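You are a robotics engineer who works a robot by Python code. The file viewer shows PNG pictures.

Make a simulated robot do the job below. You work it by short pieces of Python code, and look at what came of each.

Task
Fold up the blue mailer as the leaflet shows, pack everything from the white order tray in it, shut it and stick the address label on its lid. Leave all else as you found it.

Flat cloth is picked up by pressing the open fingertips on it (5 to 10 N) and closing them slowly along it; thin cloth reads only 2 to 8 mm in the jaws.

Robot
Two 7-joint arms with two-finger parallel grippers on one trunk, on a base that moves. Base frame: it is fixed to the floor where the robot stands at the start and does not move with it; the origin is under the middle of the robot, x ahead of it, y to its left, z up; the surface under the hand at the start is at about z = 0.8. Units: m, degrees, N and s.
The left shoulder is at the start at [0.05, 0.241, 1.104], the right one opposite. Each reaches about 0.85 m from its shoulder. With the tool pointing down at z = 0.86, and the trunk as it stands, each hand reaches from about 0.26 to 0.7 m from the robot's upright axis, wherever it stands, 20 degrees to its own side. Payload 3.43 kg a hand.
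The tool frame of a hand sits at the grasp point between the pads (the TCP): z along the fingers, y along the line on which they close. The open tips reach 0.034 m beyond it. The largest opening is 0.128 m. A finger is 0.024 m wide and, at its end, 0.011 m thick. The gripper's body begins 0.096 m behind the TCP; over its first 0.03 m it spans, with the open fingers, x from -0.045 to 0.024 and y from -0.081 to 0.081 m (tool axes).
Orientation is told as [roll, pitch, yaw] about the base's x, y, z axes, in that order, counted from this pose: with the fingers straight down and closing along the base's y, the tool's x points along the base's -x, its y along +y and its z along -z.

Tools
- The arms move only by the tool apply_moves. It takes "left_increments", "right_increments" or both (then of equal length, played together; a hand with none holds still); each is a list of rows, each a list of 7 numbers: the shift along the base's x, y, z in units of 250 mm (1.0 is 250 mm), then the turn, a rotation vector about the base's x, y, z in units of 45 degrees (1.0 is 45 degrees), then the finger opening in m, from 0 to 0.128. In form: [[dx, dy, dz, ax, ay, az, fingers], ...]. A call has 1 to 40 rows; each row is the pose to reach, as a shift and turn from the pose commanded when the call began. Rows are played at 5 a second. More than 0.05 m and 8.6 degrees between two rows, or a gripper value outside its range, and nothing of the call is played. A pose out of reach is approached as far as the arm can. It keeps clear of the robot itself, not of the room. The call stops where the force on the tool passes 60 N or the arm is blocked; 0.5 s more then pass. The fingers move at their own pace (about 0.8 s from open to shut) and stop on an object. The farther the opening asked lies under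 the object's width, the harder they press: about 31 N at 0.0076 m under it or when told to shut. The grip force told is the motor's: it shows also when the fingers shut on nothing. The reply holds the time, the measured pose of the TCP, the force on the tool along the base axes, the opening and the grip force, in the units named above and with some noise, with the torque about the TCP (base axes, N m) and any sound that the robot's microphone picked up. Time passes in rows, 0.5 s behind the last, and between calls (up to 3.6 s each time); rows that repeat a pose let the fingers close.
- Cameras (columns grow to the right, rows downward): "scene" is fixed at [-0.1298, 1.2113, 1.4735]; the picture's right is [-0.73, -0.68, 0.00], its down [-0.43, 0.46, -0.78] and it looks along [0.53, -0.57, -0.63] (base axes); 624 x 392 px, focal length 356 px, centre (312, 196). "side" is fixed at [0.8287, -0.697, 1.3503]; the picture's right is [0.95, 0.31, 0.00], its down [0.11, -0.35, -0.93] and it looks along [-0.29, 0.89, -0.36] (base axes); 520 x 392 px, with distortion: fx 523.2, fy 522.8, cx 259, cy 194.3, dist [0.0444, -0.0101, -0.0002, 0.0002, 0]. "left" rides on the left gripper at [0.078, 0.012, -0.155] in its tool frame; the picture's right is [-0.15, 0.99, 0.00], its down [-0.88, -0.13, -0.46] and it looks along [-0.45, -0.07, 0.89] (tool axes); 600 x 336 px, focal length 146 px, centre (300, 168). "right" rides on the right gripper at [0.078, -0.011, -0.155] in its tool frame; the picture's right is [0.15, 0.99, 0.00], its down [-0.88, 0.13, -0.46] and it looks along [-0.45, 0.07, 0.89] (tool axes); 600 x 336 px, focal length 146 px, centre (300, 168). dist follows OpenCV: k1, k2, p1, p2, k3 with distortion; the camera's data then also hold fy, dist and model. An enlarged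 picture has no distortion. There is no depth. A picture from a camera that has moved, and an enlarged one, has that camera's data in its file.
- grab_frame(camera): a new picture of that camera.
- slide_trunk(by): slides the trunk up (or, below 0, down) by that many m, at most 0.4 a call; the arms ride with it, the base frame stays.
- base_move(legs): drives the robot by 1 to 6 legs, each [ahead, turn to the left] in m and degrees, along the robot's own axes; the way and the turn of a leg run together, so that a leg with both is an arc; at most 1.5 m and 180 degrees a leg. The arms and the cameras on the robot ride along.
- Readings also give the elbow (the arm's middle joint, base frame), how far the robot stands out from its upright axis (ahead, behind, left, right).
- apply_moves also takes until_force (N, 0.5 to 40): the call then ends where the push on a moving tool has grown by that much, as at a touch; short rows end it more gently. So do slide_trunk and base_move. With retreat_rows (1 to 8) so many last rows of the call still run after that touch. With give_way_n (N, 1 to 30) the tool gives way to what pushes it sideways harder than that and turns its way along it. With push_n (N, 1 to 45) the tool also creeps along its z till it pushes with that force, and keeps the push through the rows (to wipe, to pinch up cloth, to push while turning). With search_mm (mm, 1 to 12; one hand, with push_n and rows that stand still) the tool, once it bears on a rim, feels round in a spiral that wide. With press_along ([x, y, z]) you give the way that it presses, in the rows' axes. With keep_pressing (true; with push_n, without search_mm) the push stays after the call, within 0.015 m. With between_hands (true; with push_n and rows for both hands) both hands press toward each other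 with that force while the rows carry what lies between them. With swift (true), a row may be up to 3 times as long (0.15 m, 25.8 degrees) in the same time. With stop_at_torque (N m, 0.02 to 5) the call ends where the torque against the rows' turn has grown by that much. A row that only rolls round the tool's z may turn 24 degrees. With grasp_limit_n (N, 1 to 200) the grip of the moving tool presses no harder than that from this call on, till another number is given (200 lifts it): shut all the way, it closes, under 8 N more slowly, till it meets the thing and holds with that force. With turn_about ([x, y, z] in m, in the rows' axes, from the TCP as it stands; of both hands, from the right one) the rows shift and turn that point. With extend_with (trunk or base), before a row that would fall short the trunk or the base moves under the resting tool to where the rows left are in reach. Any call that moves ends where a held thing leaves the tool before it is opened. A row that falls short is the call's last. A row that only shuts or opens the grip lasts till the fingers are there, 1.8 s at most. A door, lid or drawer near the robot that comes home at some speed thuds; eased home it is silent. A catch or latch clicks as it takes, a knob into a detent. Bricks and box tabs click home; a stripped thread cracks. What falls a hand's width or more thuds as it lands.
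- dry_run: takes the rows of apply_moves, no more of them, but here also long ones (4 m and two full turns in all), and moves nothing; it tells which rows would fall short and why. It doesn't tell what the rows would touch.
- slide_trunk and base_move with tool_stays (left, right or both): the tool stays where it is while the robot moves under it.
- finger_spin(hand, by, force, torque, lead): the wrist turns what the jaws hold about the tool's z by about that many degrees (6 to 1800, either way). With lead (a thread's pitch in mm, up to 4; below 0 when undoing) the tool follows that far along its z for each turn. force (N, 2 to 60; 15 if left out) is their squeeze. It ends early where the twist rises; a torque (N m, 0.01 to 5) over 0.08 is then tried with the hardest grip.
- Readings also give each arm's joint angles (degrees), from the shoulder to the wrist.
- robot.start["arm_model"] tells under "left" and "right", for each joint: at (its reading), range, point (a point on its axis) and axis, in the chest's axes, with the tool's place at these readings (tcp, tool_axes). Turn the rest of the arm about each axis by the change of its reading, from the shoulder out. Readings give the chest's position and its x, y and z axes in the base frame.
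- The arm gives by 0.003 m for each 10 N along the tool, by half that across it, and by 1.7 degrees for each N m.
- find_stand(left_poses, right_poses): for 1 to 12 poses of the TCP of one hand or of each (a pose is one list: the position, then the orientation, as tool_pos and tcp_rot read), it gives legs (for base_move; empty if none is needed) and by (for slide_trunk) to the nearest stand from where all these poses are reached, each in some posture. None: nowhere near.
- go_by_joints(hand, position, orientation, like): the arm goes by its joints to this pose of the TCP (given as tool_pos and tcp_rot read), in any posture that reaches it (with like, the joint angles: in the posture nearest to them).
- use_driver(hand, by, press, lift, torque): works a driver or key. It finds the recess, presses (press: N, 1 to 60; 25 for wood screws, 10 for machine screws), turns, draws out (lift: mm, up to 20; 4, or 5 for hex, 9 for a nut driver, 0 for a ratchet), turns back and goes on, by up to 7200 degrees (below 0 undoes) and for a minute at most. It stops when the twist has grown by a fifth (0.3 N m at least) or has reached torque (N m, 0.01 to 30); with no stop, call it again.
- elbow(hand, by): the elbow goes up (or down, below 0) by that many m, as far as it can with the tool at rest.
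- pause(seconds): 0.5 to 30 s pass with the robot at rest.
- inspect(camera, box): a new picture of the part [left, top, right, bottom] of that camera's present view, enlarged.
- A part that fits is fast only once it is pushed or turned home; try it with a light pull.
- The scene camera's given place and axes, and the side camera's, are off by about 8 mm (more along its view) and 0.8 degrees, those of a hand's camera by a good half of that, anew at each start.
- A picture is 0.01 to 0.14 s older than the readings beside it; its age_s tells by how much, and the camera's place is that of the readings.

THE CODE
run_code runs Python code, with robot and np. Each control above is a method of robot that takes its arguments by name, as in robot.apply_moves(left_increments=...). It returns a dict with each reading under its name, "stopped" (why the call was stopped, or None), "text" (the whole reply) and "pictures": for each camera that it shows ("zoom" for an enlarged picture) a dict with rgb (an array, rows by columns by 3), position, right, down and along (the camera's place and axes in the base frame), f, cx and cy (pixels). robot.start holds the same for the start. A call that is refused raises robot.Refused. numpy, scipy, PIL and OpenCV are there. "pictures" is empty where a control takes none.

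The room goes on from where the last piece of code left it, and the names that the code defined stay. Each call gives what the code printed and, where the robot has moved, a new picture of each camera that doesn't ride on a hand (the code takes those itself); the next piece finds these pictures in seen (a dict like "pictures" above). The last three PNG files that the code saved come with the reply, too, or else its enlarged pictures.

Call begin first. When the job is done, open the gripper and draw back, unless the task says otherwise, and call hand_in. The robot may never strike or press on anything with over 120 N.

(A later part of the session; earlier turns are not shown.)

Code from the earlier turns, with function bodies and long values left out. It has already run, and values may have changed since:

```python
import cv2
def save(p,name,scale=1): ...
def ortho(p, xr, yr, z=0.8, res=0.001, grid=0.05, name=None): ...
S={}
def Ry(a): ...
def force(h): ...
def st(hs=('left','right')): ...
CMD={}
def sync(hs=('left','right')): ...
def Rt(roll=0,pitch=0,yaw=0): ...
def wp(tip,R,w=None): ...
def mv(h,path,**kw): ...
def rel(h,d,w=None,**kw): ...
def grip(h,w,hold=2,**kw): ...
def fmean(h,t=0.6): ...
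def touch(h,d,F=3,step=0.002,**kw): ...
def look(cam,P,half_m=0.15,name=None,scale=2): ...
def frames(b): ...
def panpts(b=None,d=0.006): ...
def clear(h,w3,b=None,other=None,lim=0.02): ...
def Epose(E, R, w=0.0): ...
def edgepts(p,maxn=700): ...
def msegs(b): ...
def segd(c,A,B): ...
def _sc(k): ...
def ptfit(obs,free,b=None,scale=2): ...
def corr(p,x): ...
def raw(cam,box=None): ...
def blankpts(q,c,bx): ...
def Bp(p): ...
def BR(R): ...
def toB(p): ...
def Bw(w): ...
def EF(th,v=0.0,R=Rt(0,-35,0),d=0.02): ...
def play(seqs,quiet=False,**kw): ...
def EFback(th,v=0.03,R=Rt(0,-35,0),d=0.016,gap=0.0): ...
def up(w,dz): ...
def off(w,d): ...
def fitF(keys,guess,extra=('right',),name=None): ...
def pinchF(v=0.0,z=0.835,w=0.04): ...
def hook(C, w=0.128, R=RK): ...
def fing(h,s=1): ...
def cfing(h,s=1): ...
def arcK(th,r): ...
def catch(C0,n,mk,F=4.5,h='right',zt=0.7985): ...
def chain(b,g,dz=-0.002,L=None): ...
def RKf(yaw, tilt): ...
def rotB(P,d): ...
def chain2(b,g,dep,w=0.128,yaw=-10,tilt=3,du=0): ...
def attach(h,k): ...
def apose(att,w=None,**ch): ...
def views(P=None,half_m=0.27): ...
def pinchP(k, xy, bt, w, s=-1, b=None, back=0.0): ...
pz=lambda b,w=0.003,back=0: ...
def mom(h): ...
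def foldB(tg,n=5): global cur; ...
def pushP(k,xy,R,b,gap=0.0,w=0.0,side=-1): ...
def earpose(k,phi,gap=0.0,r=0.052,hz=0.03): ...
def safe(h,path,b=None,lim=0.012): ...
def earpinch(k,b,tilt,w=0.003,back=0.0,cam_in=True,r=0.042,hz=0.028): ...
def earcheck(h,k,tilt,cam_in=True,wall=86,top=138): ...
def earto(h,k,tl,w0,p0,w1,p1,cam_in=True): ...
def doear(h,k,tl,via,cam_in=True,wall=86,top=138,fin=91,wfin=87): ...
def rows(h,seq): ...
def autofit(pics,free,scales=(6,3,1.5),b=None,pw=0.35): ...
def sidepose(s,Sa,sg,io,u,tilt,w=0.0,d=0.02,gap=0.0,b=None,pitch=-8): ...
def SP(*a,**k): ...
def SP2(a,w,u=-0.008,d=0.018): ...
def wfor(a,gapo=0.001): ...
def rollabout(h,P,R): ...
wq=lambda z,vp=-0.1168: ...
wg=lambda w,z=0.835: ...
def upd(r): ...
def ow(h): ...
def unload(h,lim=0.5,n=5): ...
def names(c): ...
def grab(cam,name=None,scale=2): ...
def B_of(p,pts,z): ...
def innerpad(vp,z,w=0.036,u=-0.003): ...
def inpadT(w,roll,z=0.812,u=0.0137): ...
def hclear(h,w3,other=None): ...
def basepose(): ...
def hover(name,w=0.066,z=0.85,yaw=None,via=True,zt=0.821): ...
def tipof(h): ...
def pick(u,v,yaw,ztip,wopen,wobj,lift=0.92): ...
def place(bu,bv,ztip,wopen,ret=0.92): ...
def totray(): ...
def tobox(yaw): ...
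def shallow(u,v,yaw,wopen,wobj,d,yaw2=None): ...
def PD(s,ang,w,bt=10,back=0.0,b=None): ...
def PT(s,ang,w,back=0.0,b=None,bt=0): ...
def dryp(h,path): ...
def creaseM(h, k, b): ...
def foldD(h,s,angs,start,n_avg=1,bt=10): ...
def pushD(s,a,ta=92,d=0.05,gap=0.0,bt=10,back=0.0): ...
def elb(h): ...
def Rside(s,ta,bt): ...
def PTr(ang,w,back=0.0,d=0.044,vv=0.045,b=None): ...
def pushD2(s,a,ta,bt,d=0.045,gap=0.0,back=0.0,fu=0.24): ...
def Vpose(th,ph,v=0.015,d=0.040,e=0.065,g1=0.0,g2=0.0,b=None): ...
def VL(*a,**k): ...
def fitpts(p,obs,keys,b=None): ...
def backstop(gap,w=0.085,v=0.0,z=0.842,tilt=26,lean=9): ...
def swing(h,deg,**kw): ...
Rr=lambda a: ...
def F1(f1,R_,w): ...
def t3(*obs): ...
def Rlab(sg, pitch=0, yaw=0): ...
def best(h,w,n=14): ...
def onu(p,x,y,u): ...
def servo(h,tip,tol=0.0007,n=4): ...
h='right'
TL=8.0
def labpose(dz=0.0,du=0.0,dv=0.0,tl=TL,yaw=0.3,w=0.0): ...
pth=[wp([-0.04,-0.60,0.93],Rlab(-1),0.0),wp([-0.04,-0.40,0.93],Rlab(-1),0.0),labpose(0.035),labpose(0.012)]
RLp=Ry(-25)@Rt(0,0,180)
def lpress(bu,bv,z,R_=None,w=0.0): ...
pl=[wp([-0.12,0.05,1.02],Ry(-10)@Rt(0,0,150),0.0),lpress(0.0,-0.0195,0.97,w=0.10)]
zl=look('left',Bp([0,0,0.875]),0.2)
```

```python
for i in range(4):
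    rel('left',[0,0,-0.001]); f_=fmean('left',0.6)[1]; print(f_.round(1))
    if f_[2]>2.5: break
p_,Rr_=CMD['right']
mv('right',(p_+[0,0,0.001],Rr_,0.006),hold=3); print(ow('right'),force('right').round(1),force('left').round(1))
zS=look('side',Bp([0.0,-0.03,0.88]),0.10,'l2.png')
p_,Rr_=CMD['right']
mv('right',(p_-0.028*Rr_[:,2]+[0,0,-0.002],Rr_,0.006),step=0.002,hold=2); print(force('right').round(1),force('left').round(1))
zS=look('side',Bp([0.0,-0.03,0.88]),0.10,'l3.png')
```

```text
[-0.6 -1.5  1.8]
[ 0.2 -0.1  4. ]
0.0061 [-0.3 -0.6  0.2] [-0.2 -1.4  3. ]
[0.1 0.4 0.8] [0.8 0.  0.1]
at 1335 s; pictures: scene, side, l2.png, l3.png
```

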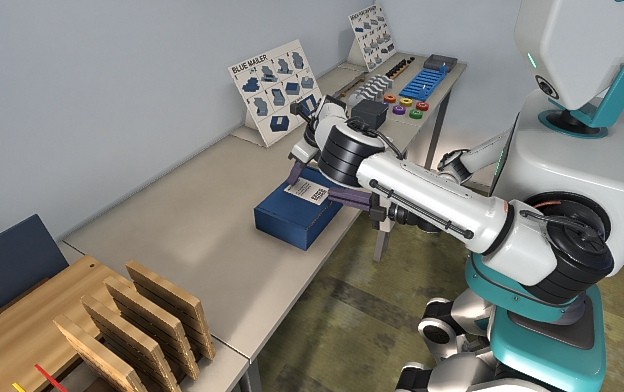

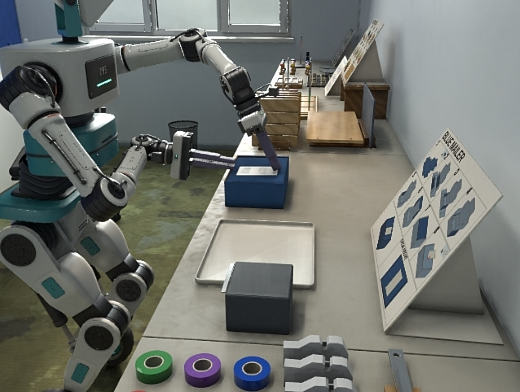

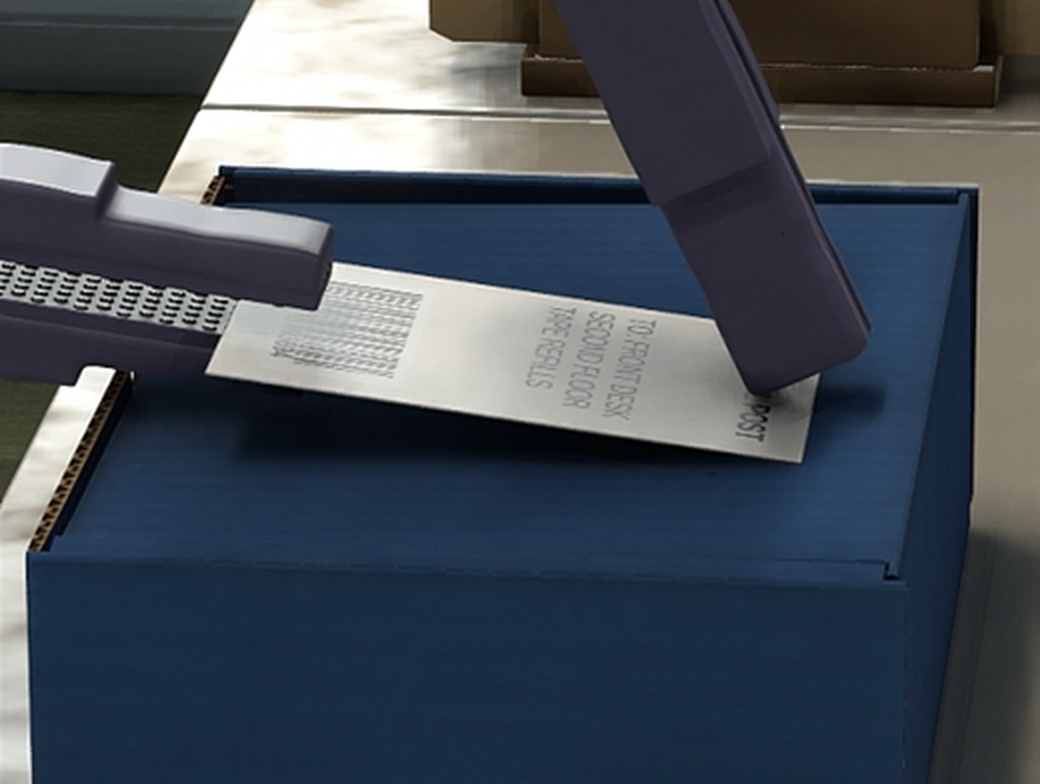

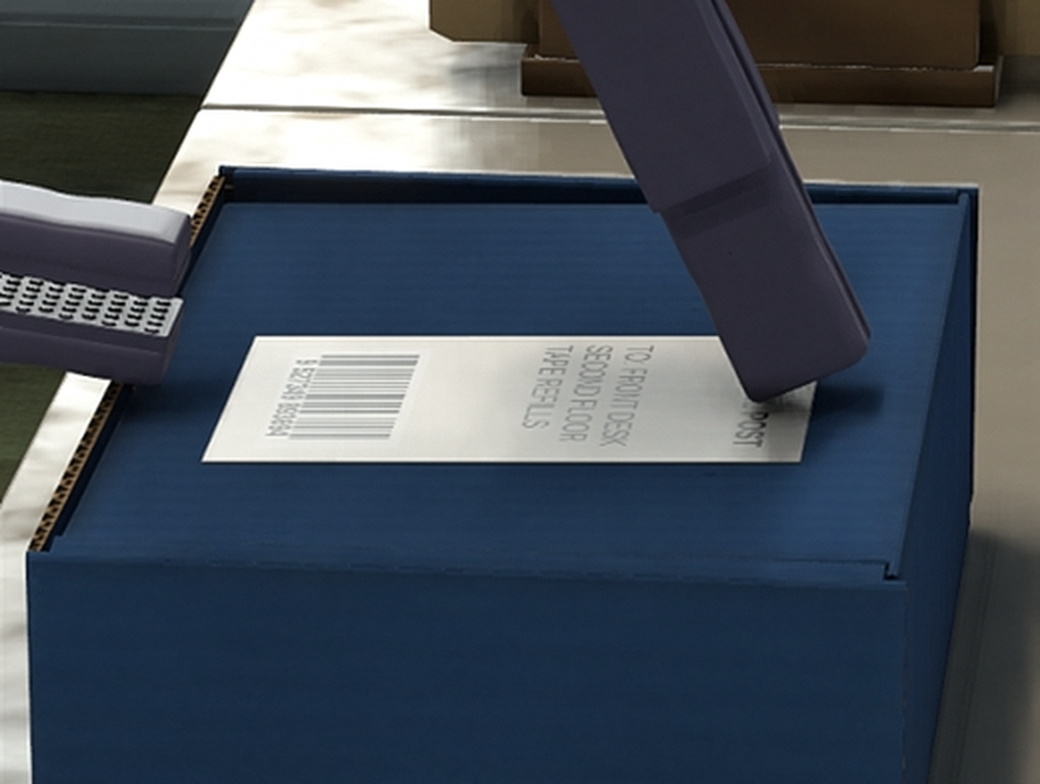

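```python
p_,Rr_=CMD['right']
pr=[(p_+[-0.005,-0.01,0.025],Rr_,0.03),wp([-0.05,-0.30,0.94],Rlab(-1,8),0.03),wp([-0.05,-0.42,0.95],Rlab(-1,8),0.03)]
mv('right',pr,step=0.015); print(elb('right'))
rel('left',[0,0,0.012])
RLq=Ry(-14)@Rt(0,0,180)
def lidz(bu): return 0.8755-(0.0785-bu)*0.029
def pressat(bu,bv,F=12,R_=RLq,t=1.2):
    h='left'; z0=lidz(bu)
    mv(h,lpress(bu,bv,z0+0.014,R_),step=0.015)
    mv(h,lpress(bu,bv,z0+0.006,R_),step=0.004)
    r=rel(h,[0,0,-0.016],step=0.0015,until_force=3)
    for i in range(6):
        rel(h,[0,0,-0.0017]); 
        if force(h)[2]>F-1.5: break
    tp,f_=fmean(h,t); print((bu,bv),'tip',toB(tp).round(4),'F',f_.round(1))
    rel(h,[0,0,0.018],step=0.005)
print(dryp('left',[lpress(0.0,-0.0195,0.89,RLq),lpress(0.045,-0.044,0.876,RLq)]))
pressat(0.0,-0.0195,F=14,t=2)
zS=look('side',Bp([0.0,-0.03,0.88]),0.10,'l3.png')
```

```text
[-0.436 -0.691  1.043]
('every row is in reach', 2)
(0.0, -0.0195) tip [ 0.0116 -0.0194  0.8769] F [-3.2  3.1 15.3]
at 1348 s; pictures: scene, side, l3.png
```

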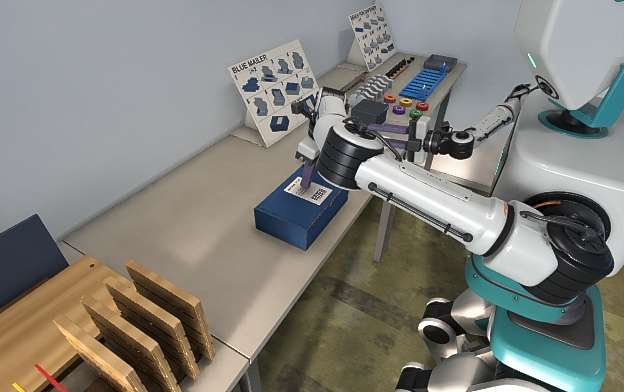

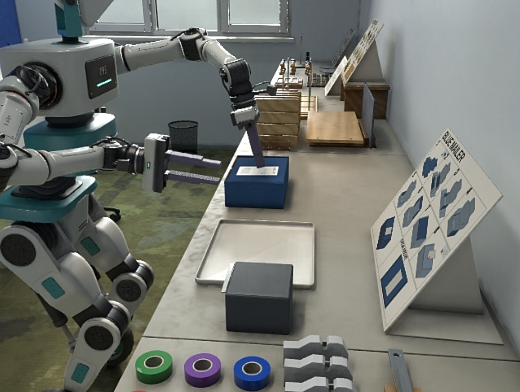

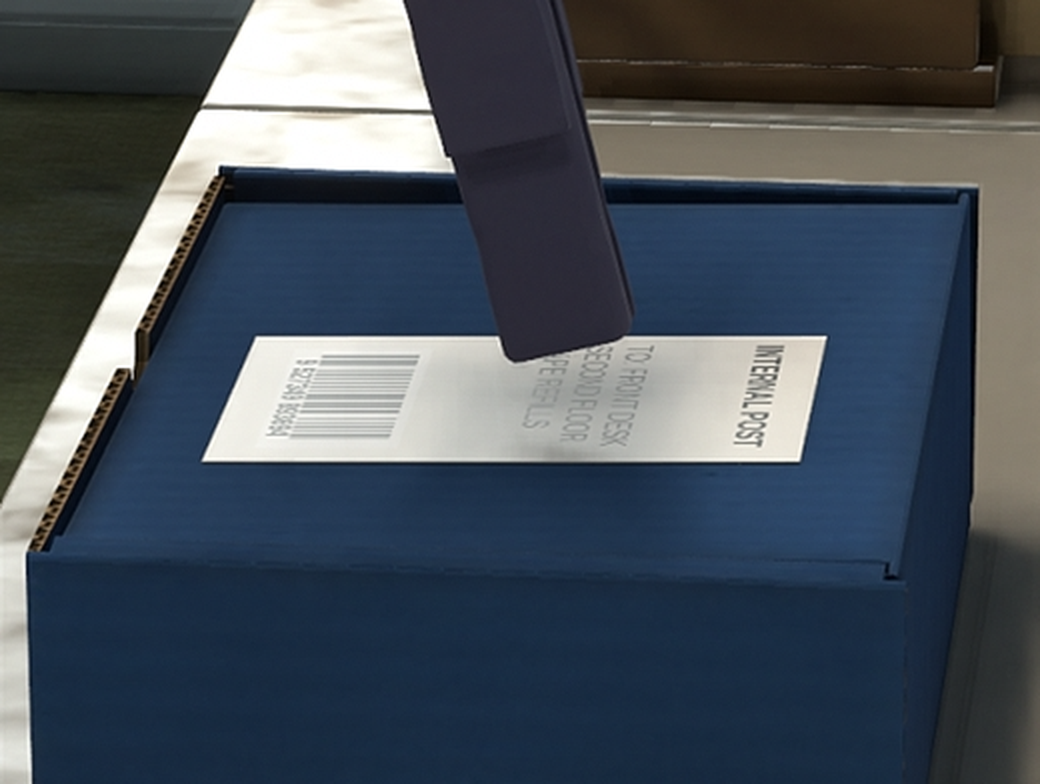

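```python
for bu,bv in ((0.044,-0.0195),(0.044,0.005),(0.0,0.005),(-0.044,0.005),(-0.044,-0.0195),(-0.044,-0.044),(0.0,-0.044),(0.044,-0.044)):
    pressat(bu,bv,F=11,t=1.0)
mv('left',lpress(0.0,-0.0195,0.97,w=0.12),hold=2)
zl=look('left',Bp([0,0,0.875]),0.2); o=ortho(zl,(-0.09,0.11),(-0.28,0.0),0.8735,0.00025,grid=0.02,name='h.png')
zS=look('side',Bp([0.0,-0.03,0.87]),0.13,'l3.png')
```

```text
(0.044, -0.0195) tip [ 0.052  -0.0186  0.8767] F [-1.3  1.2  9.8]
(0.044, 0.005) tip [0.0565 0.0049 0.8776] F [-0.2 -1.4 11.3]
(0.0, 0.005) tip [0.012  0.0059 0.8764] F [-0.6  1.6  9.5]
(-0.044, 0.005) tip [-0.0338  0.0041  0.8752] F [-1.1  1.3 12.5]
(-0.044, -0.0195) tip [-0.0339 -0.0194  0.8744] F [-2.6  3.4 11.1]
(-0.044, -0.044) tip [-0.0333 -0.0438  0.8757] F [-0.6  0.6  8.6]
(0.0, -0.044) tip [ 0.01   -0.0445  0.8765] F [-1.4  1.3  9.3]
(0.044, -0.044) tip [ 0.0566 -0.0426  0.8774] F [-0.1  0.7  9.4]
at 1406 s; pictures: scene, side, h.png, l3.png
```

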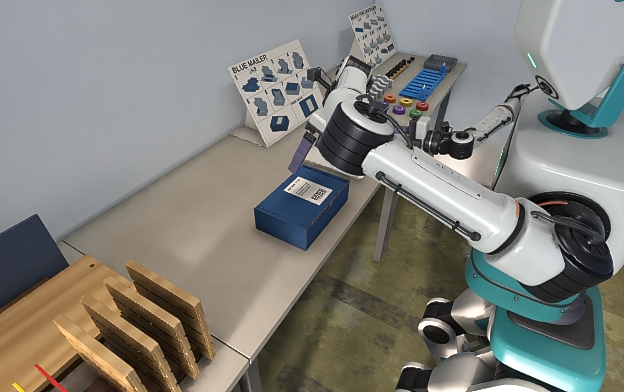

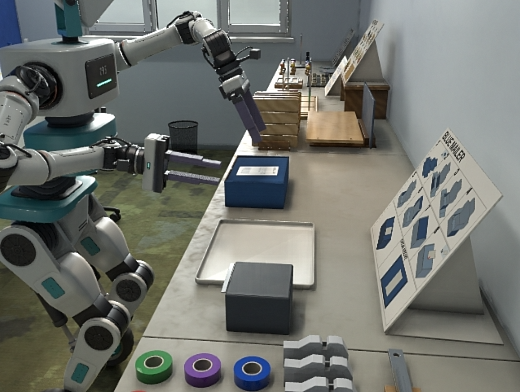

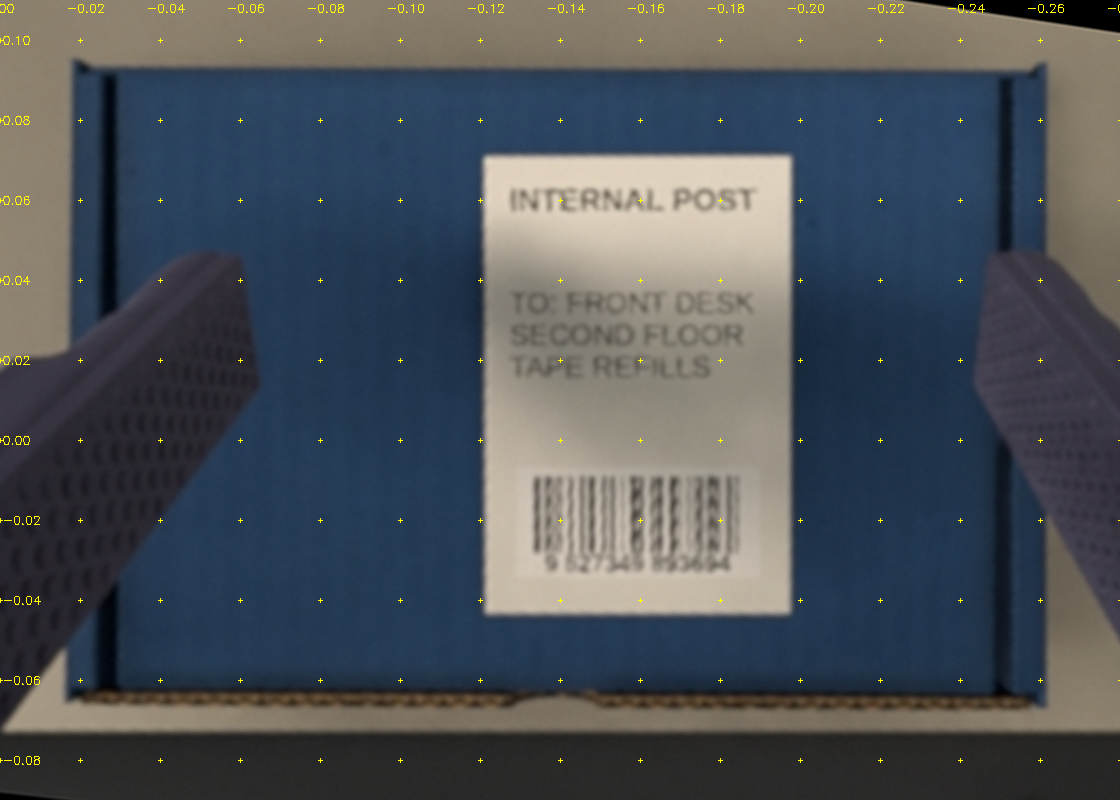

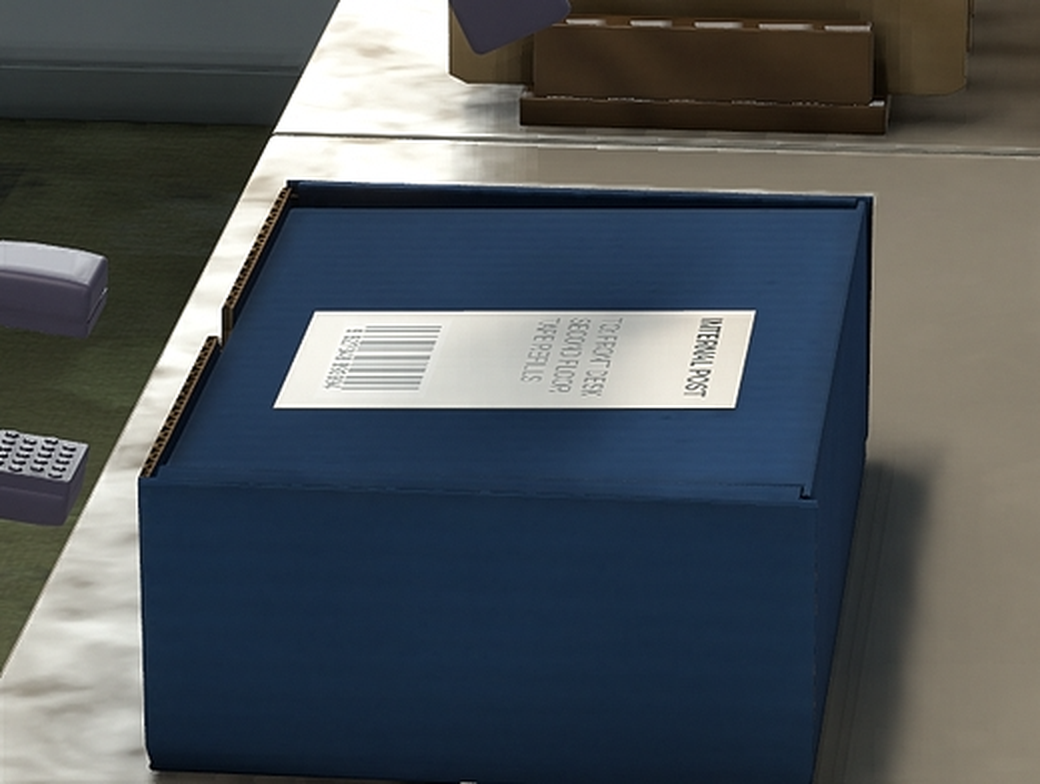

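```python
zS0=look('side',Bp([0.0,-0.03,0.87]),0.10)
h='left'
mv(h,lpress(0.0,-0.0195,0.90,RLq),hold=2); mv(h,lpress(0.0,-0.0195,lidz(0)+0.006,RLq),step=0.004)
r=rel(h,[0,0,-0.014],step=0.0015,until_force=2.5)
for i in range(4):
    rel(h,[0,0,-0.0008]); f_=fmean(h,0.5)[1]
    if f_[2]>2.2: break
print('press',f_.round(1))
for i in range(3):
    rel(h,[0.002,0,0],hold=1); print(tipof(h).round(4),force(h).round(1))
rel(h,[0,0,0.02],step=0.004)
mv('left',lpress(0.0,-0.0195,0.97,w=0.12),hold=2)
zS1=look('side',Bp([0.0,-0.03,0.87]),0.10)
d=cv2.absdiff(zS0['rgb'],zS1['rgb'])
save(np.hstack([zS1['rgb'],np.clip(d.astype(int)*3,0,255).astype(np.uint8)]),'cmp.png',1.5)
```

```text
press [0.7 0.7 2.4]
[ 0.0216 -0.1614  0.8765] [-0.7 -0.5  3.2]
[ 0.0221 -0.1627  0.8769] [-1.4  0.3  1.6]
[ 0.0251 -0.1619  0.8772] [-1.   1.4  1.9]
at 1415 s; pictures: scene, side, cmp.png
```

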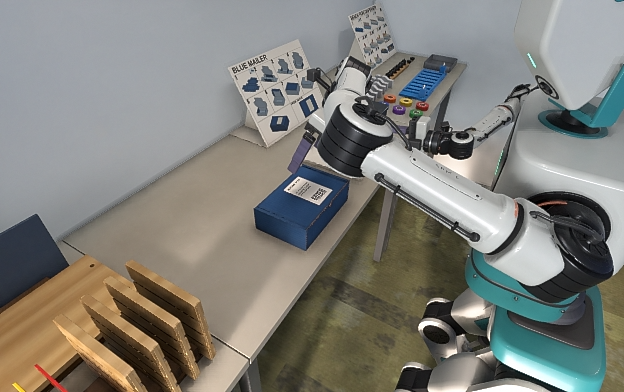

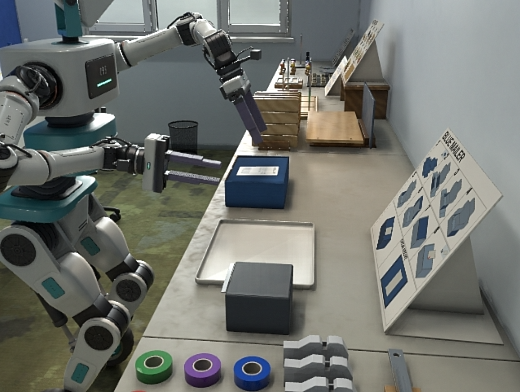

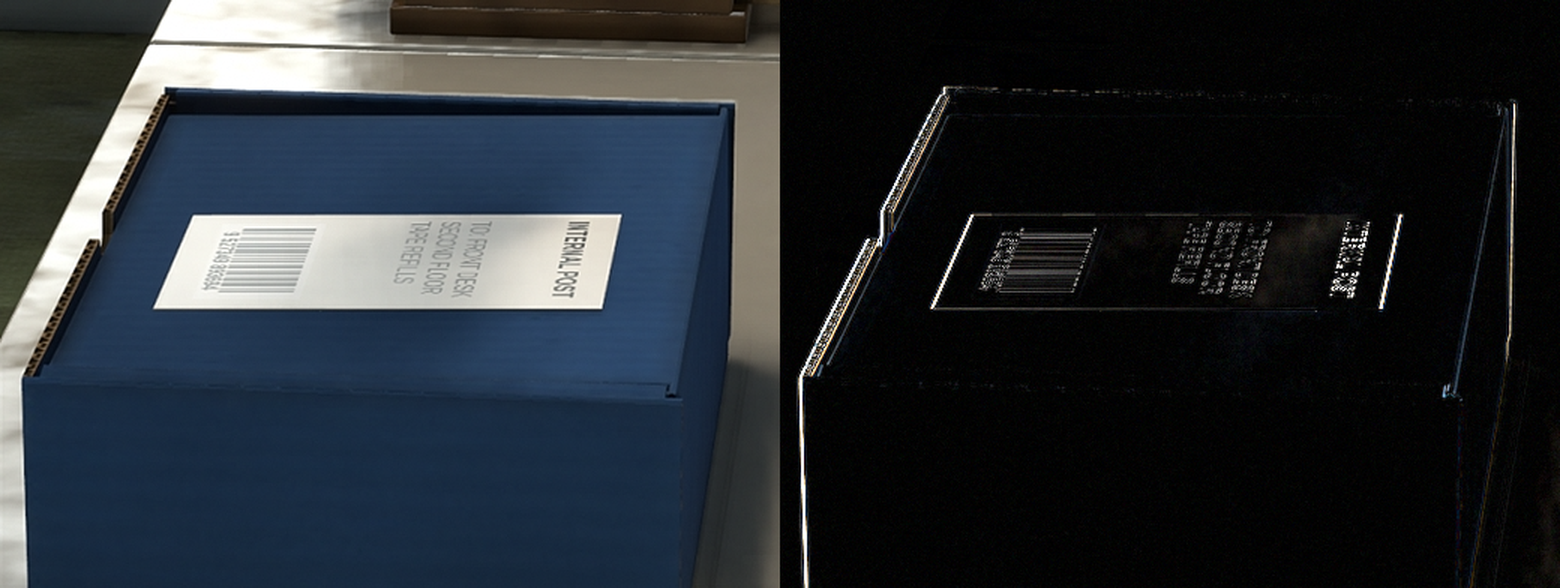

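```python
pl=[wp([-0.08,-0.05,1.02],Ry(-12)@Rt(0,0,160),0.08),wp([-0.17,0.12,1.0],Rt(0,0,120),0.08)]
safe('left',pl); mv('left',pl,ang=7)
grip('right',0.08,hold=2)
r=upd(robot.base_move(legs=[[-0.22,0]])); sync(); print(r['stopped'],basepose())
upd(robot.pause(seconds=8)); st()
for cam in ('scene','side'):
    a=robot.start['pictures'][cam]['rgb']; b=grab(cam)['rgb']
    save(np.hstack([a,b]),'cmp_%s.png'%cam,1.6)
zS=look('side',Bp([0.0,0.0,0.85]),0.14); zC=look('scene',Bp([0.0,0.0,0.85]),0.2)
save(np.hstack([zC['rgb'],zS['rgb']]),'fin.png',1.6)
```

```text
min clearance {}
None (np.float64(-0.7793373045138102), np.float64(-0.16183181329129517), 0.0)
left tcp [-0.3912  0.1185  1.0323] tip [-0.3913  0.1185  0.9983] rpy [1.000e-01 1.000e-01 1.201e+02] F [-0.1  0.6 -0.8] M [ 0.01  0.01 -0.01] w 0.0799 g 0.1 q [116, 61, -94, 114, -71, 101, -6]
right tcp [-0.3059 -0.4209  0.9564] tip [-0.2723 -0.4209  0.9517] rpy [-82.   -0.1  90.1] F [ 0.4 -0.5  0.4] M [0.   0.02 0.02] w 0.0795 g 0.0 q [37, 72, -73, 141, -31, -69, 6]
at 1430 s; pictures: scene, side, cmp_scene.png, cmp_side.png, fin.png
```

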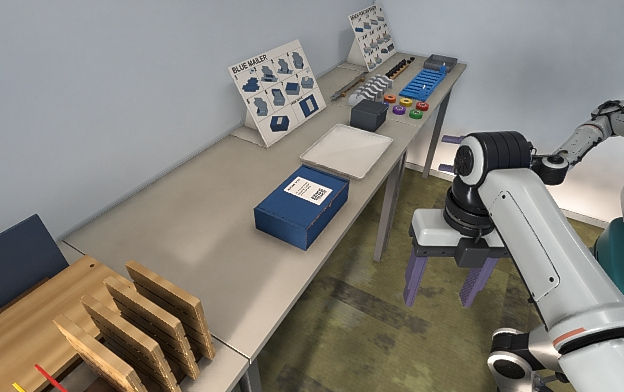

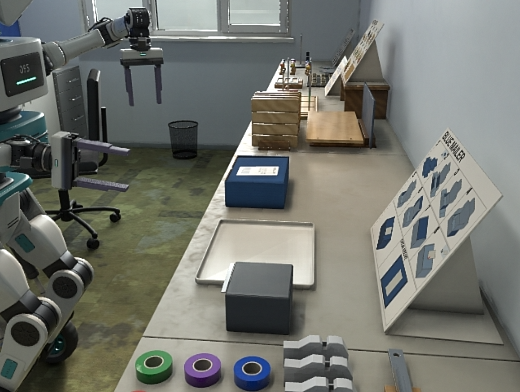

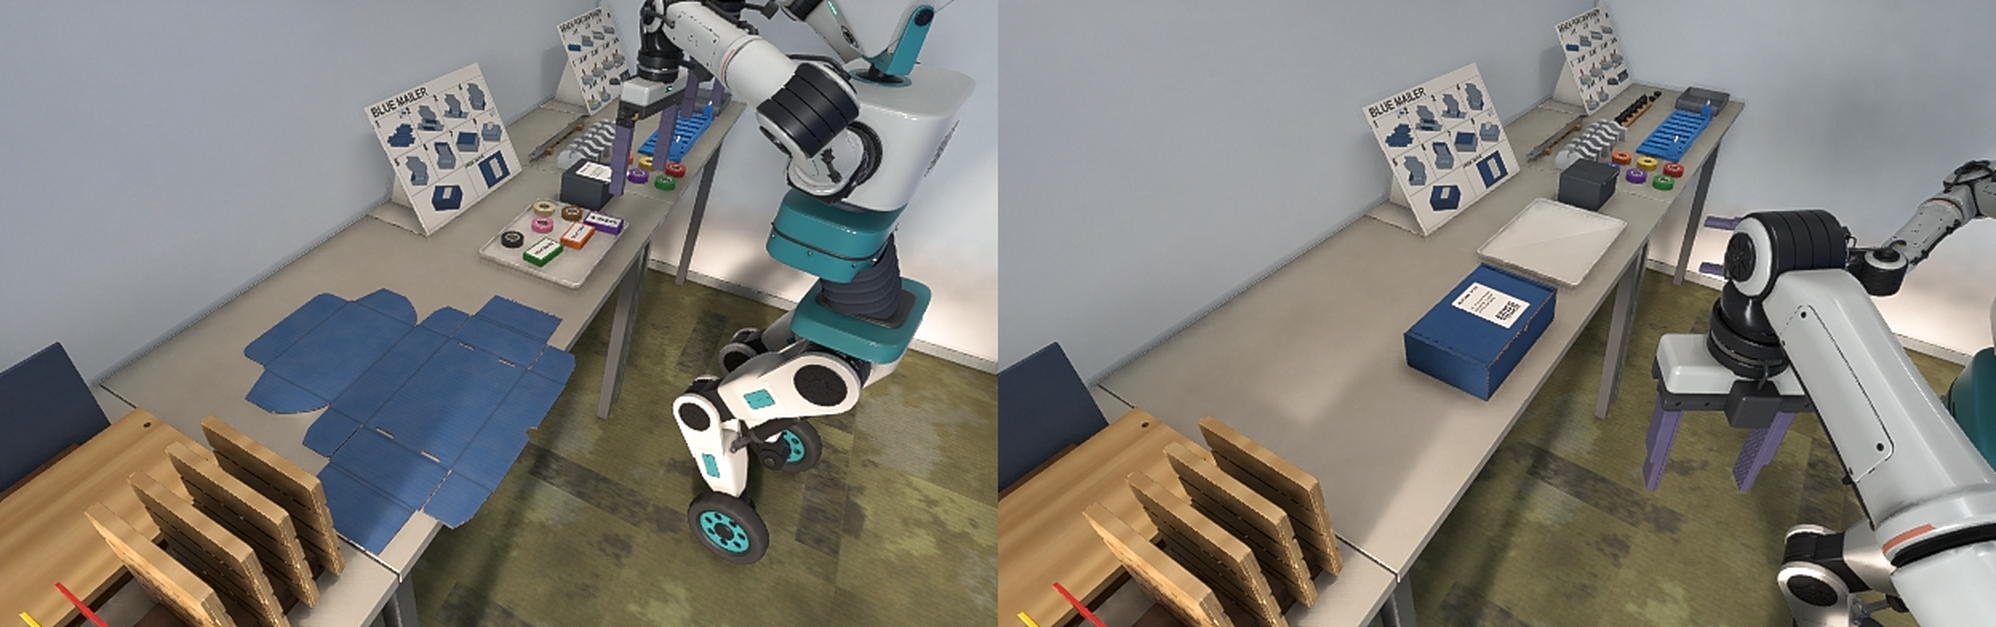

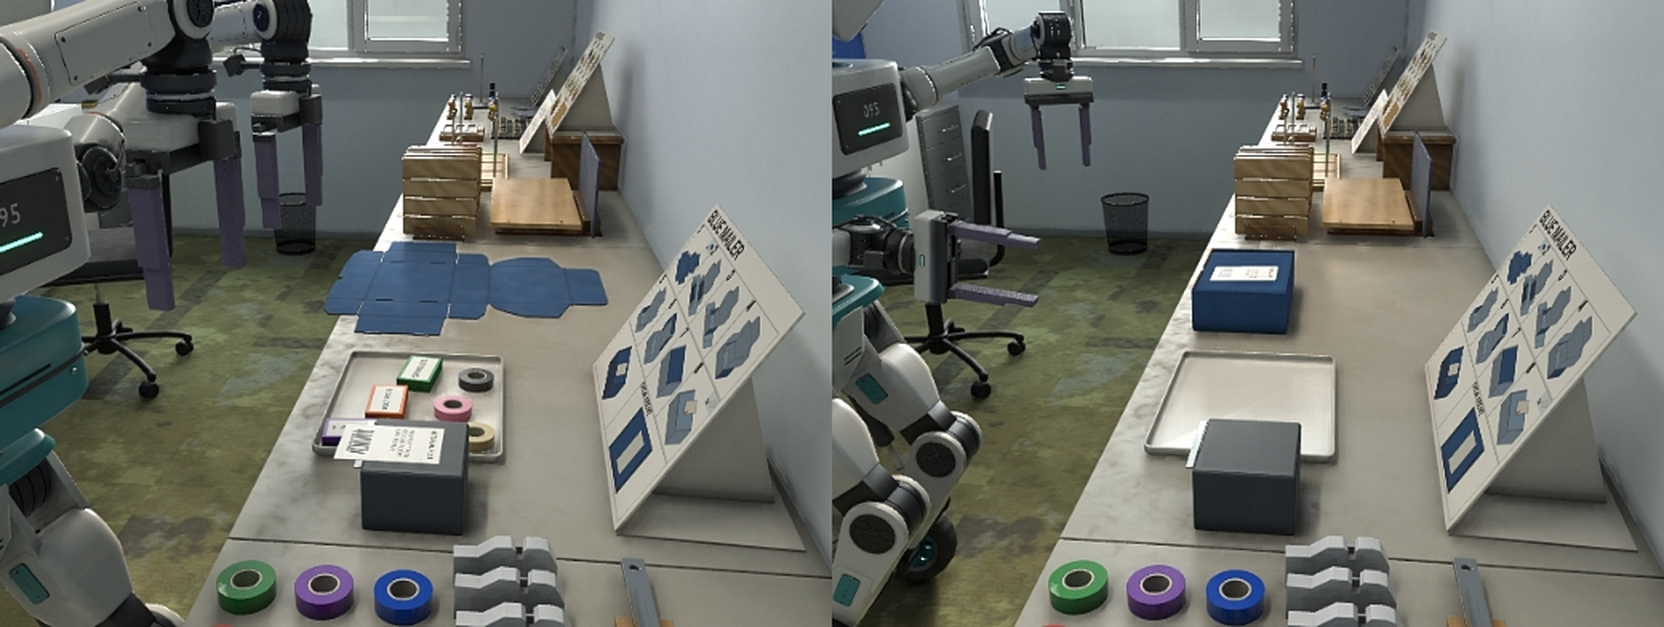

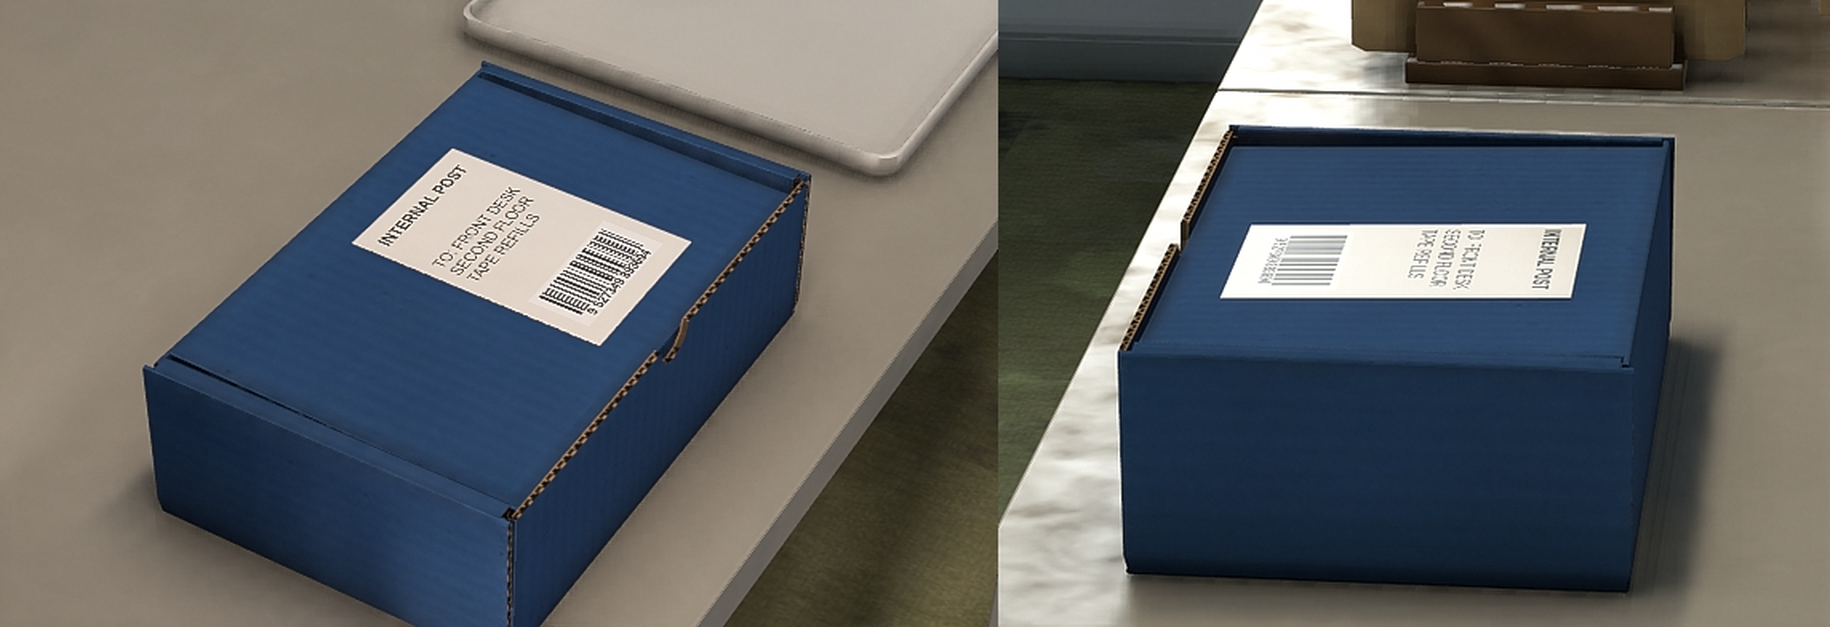

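Request:
hand_in()

```text
Handed in.
```

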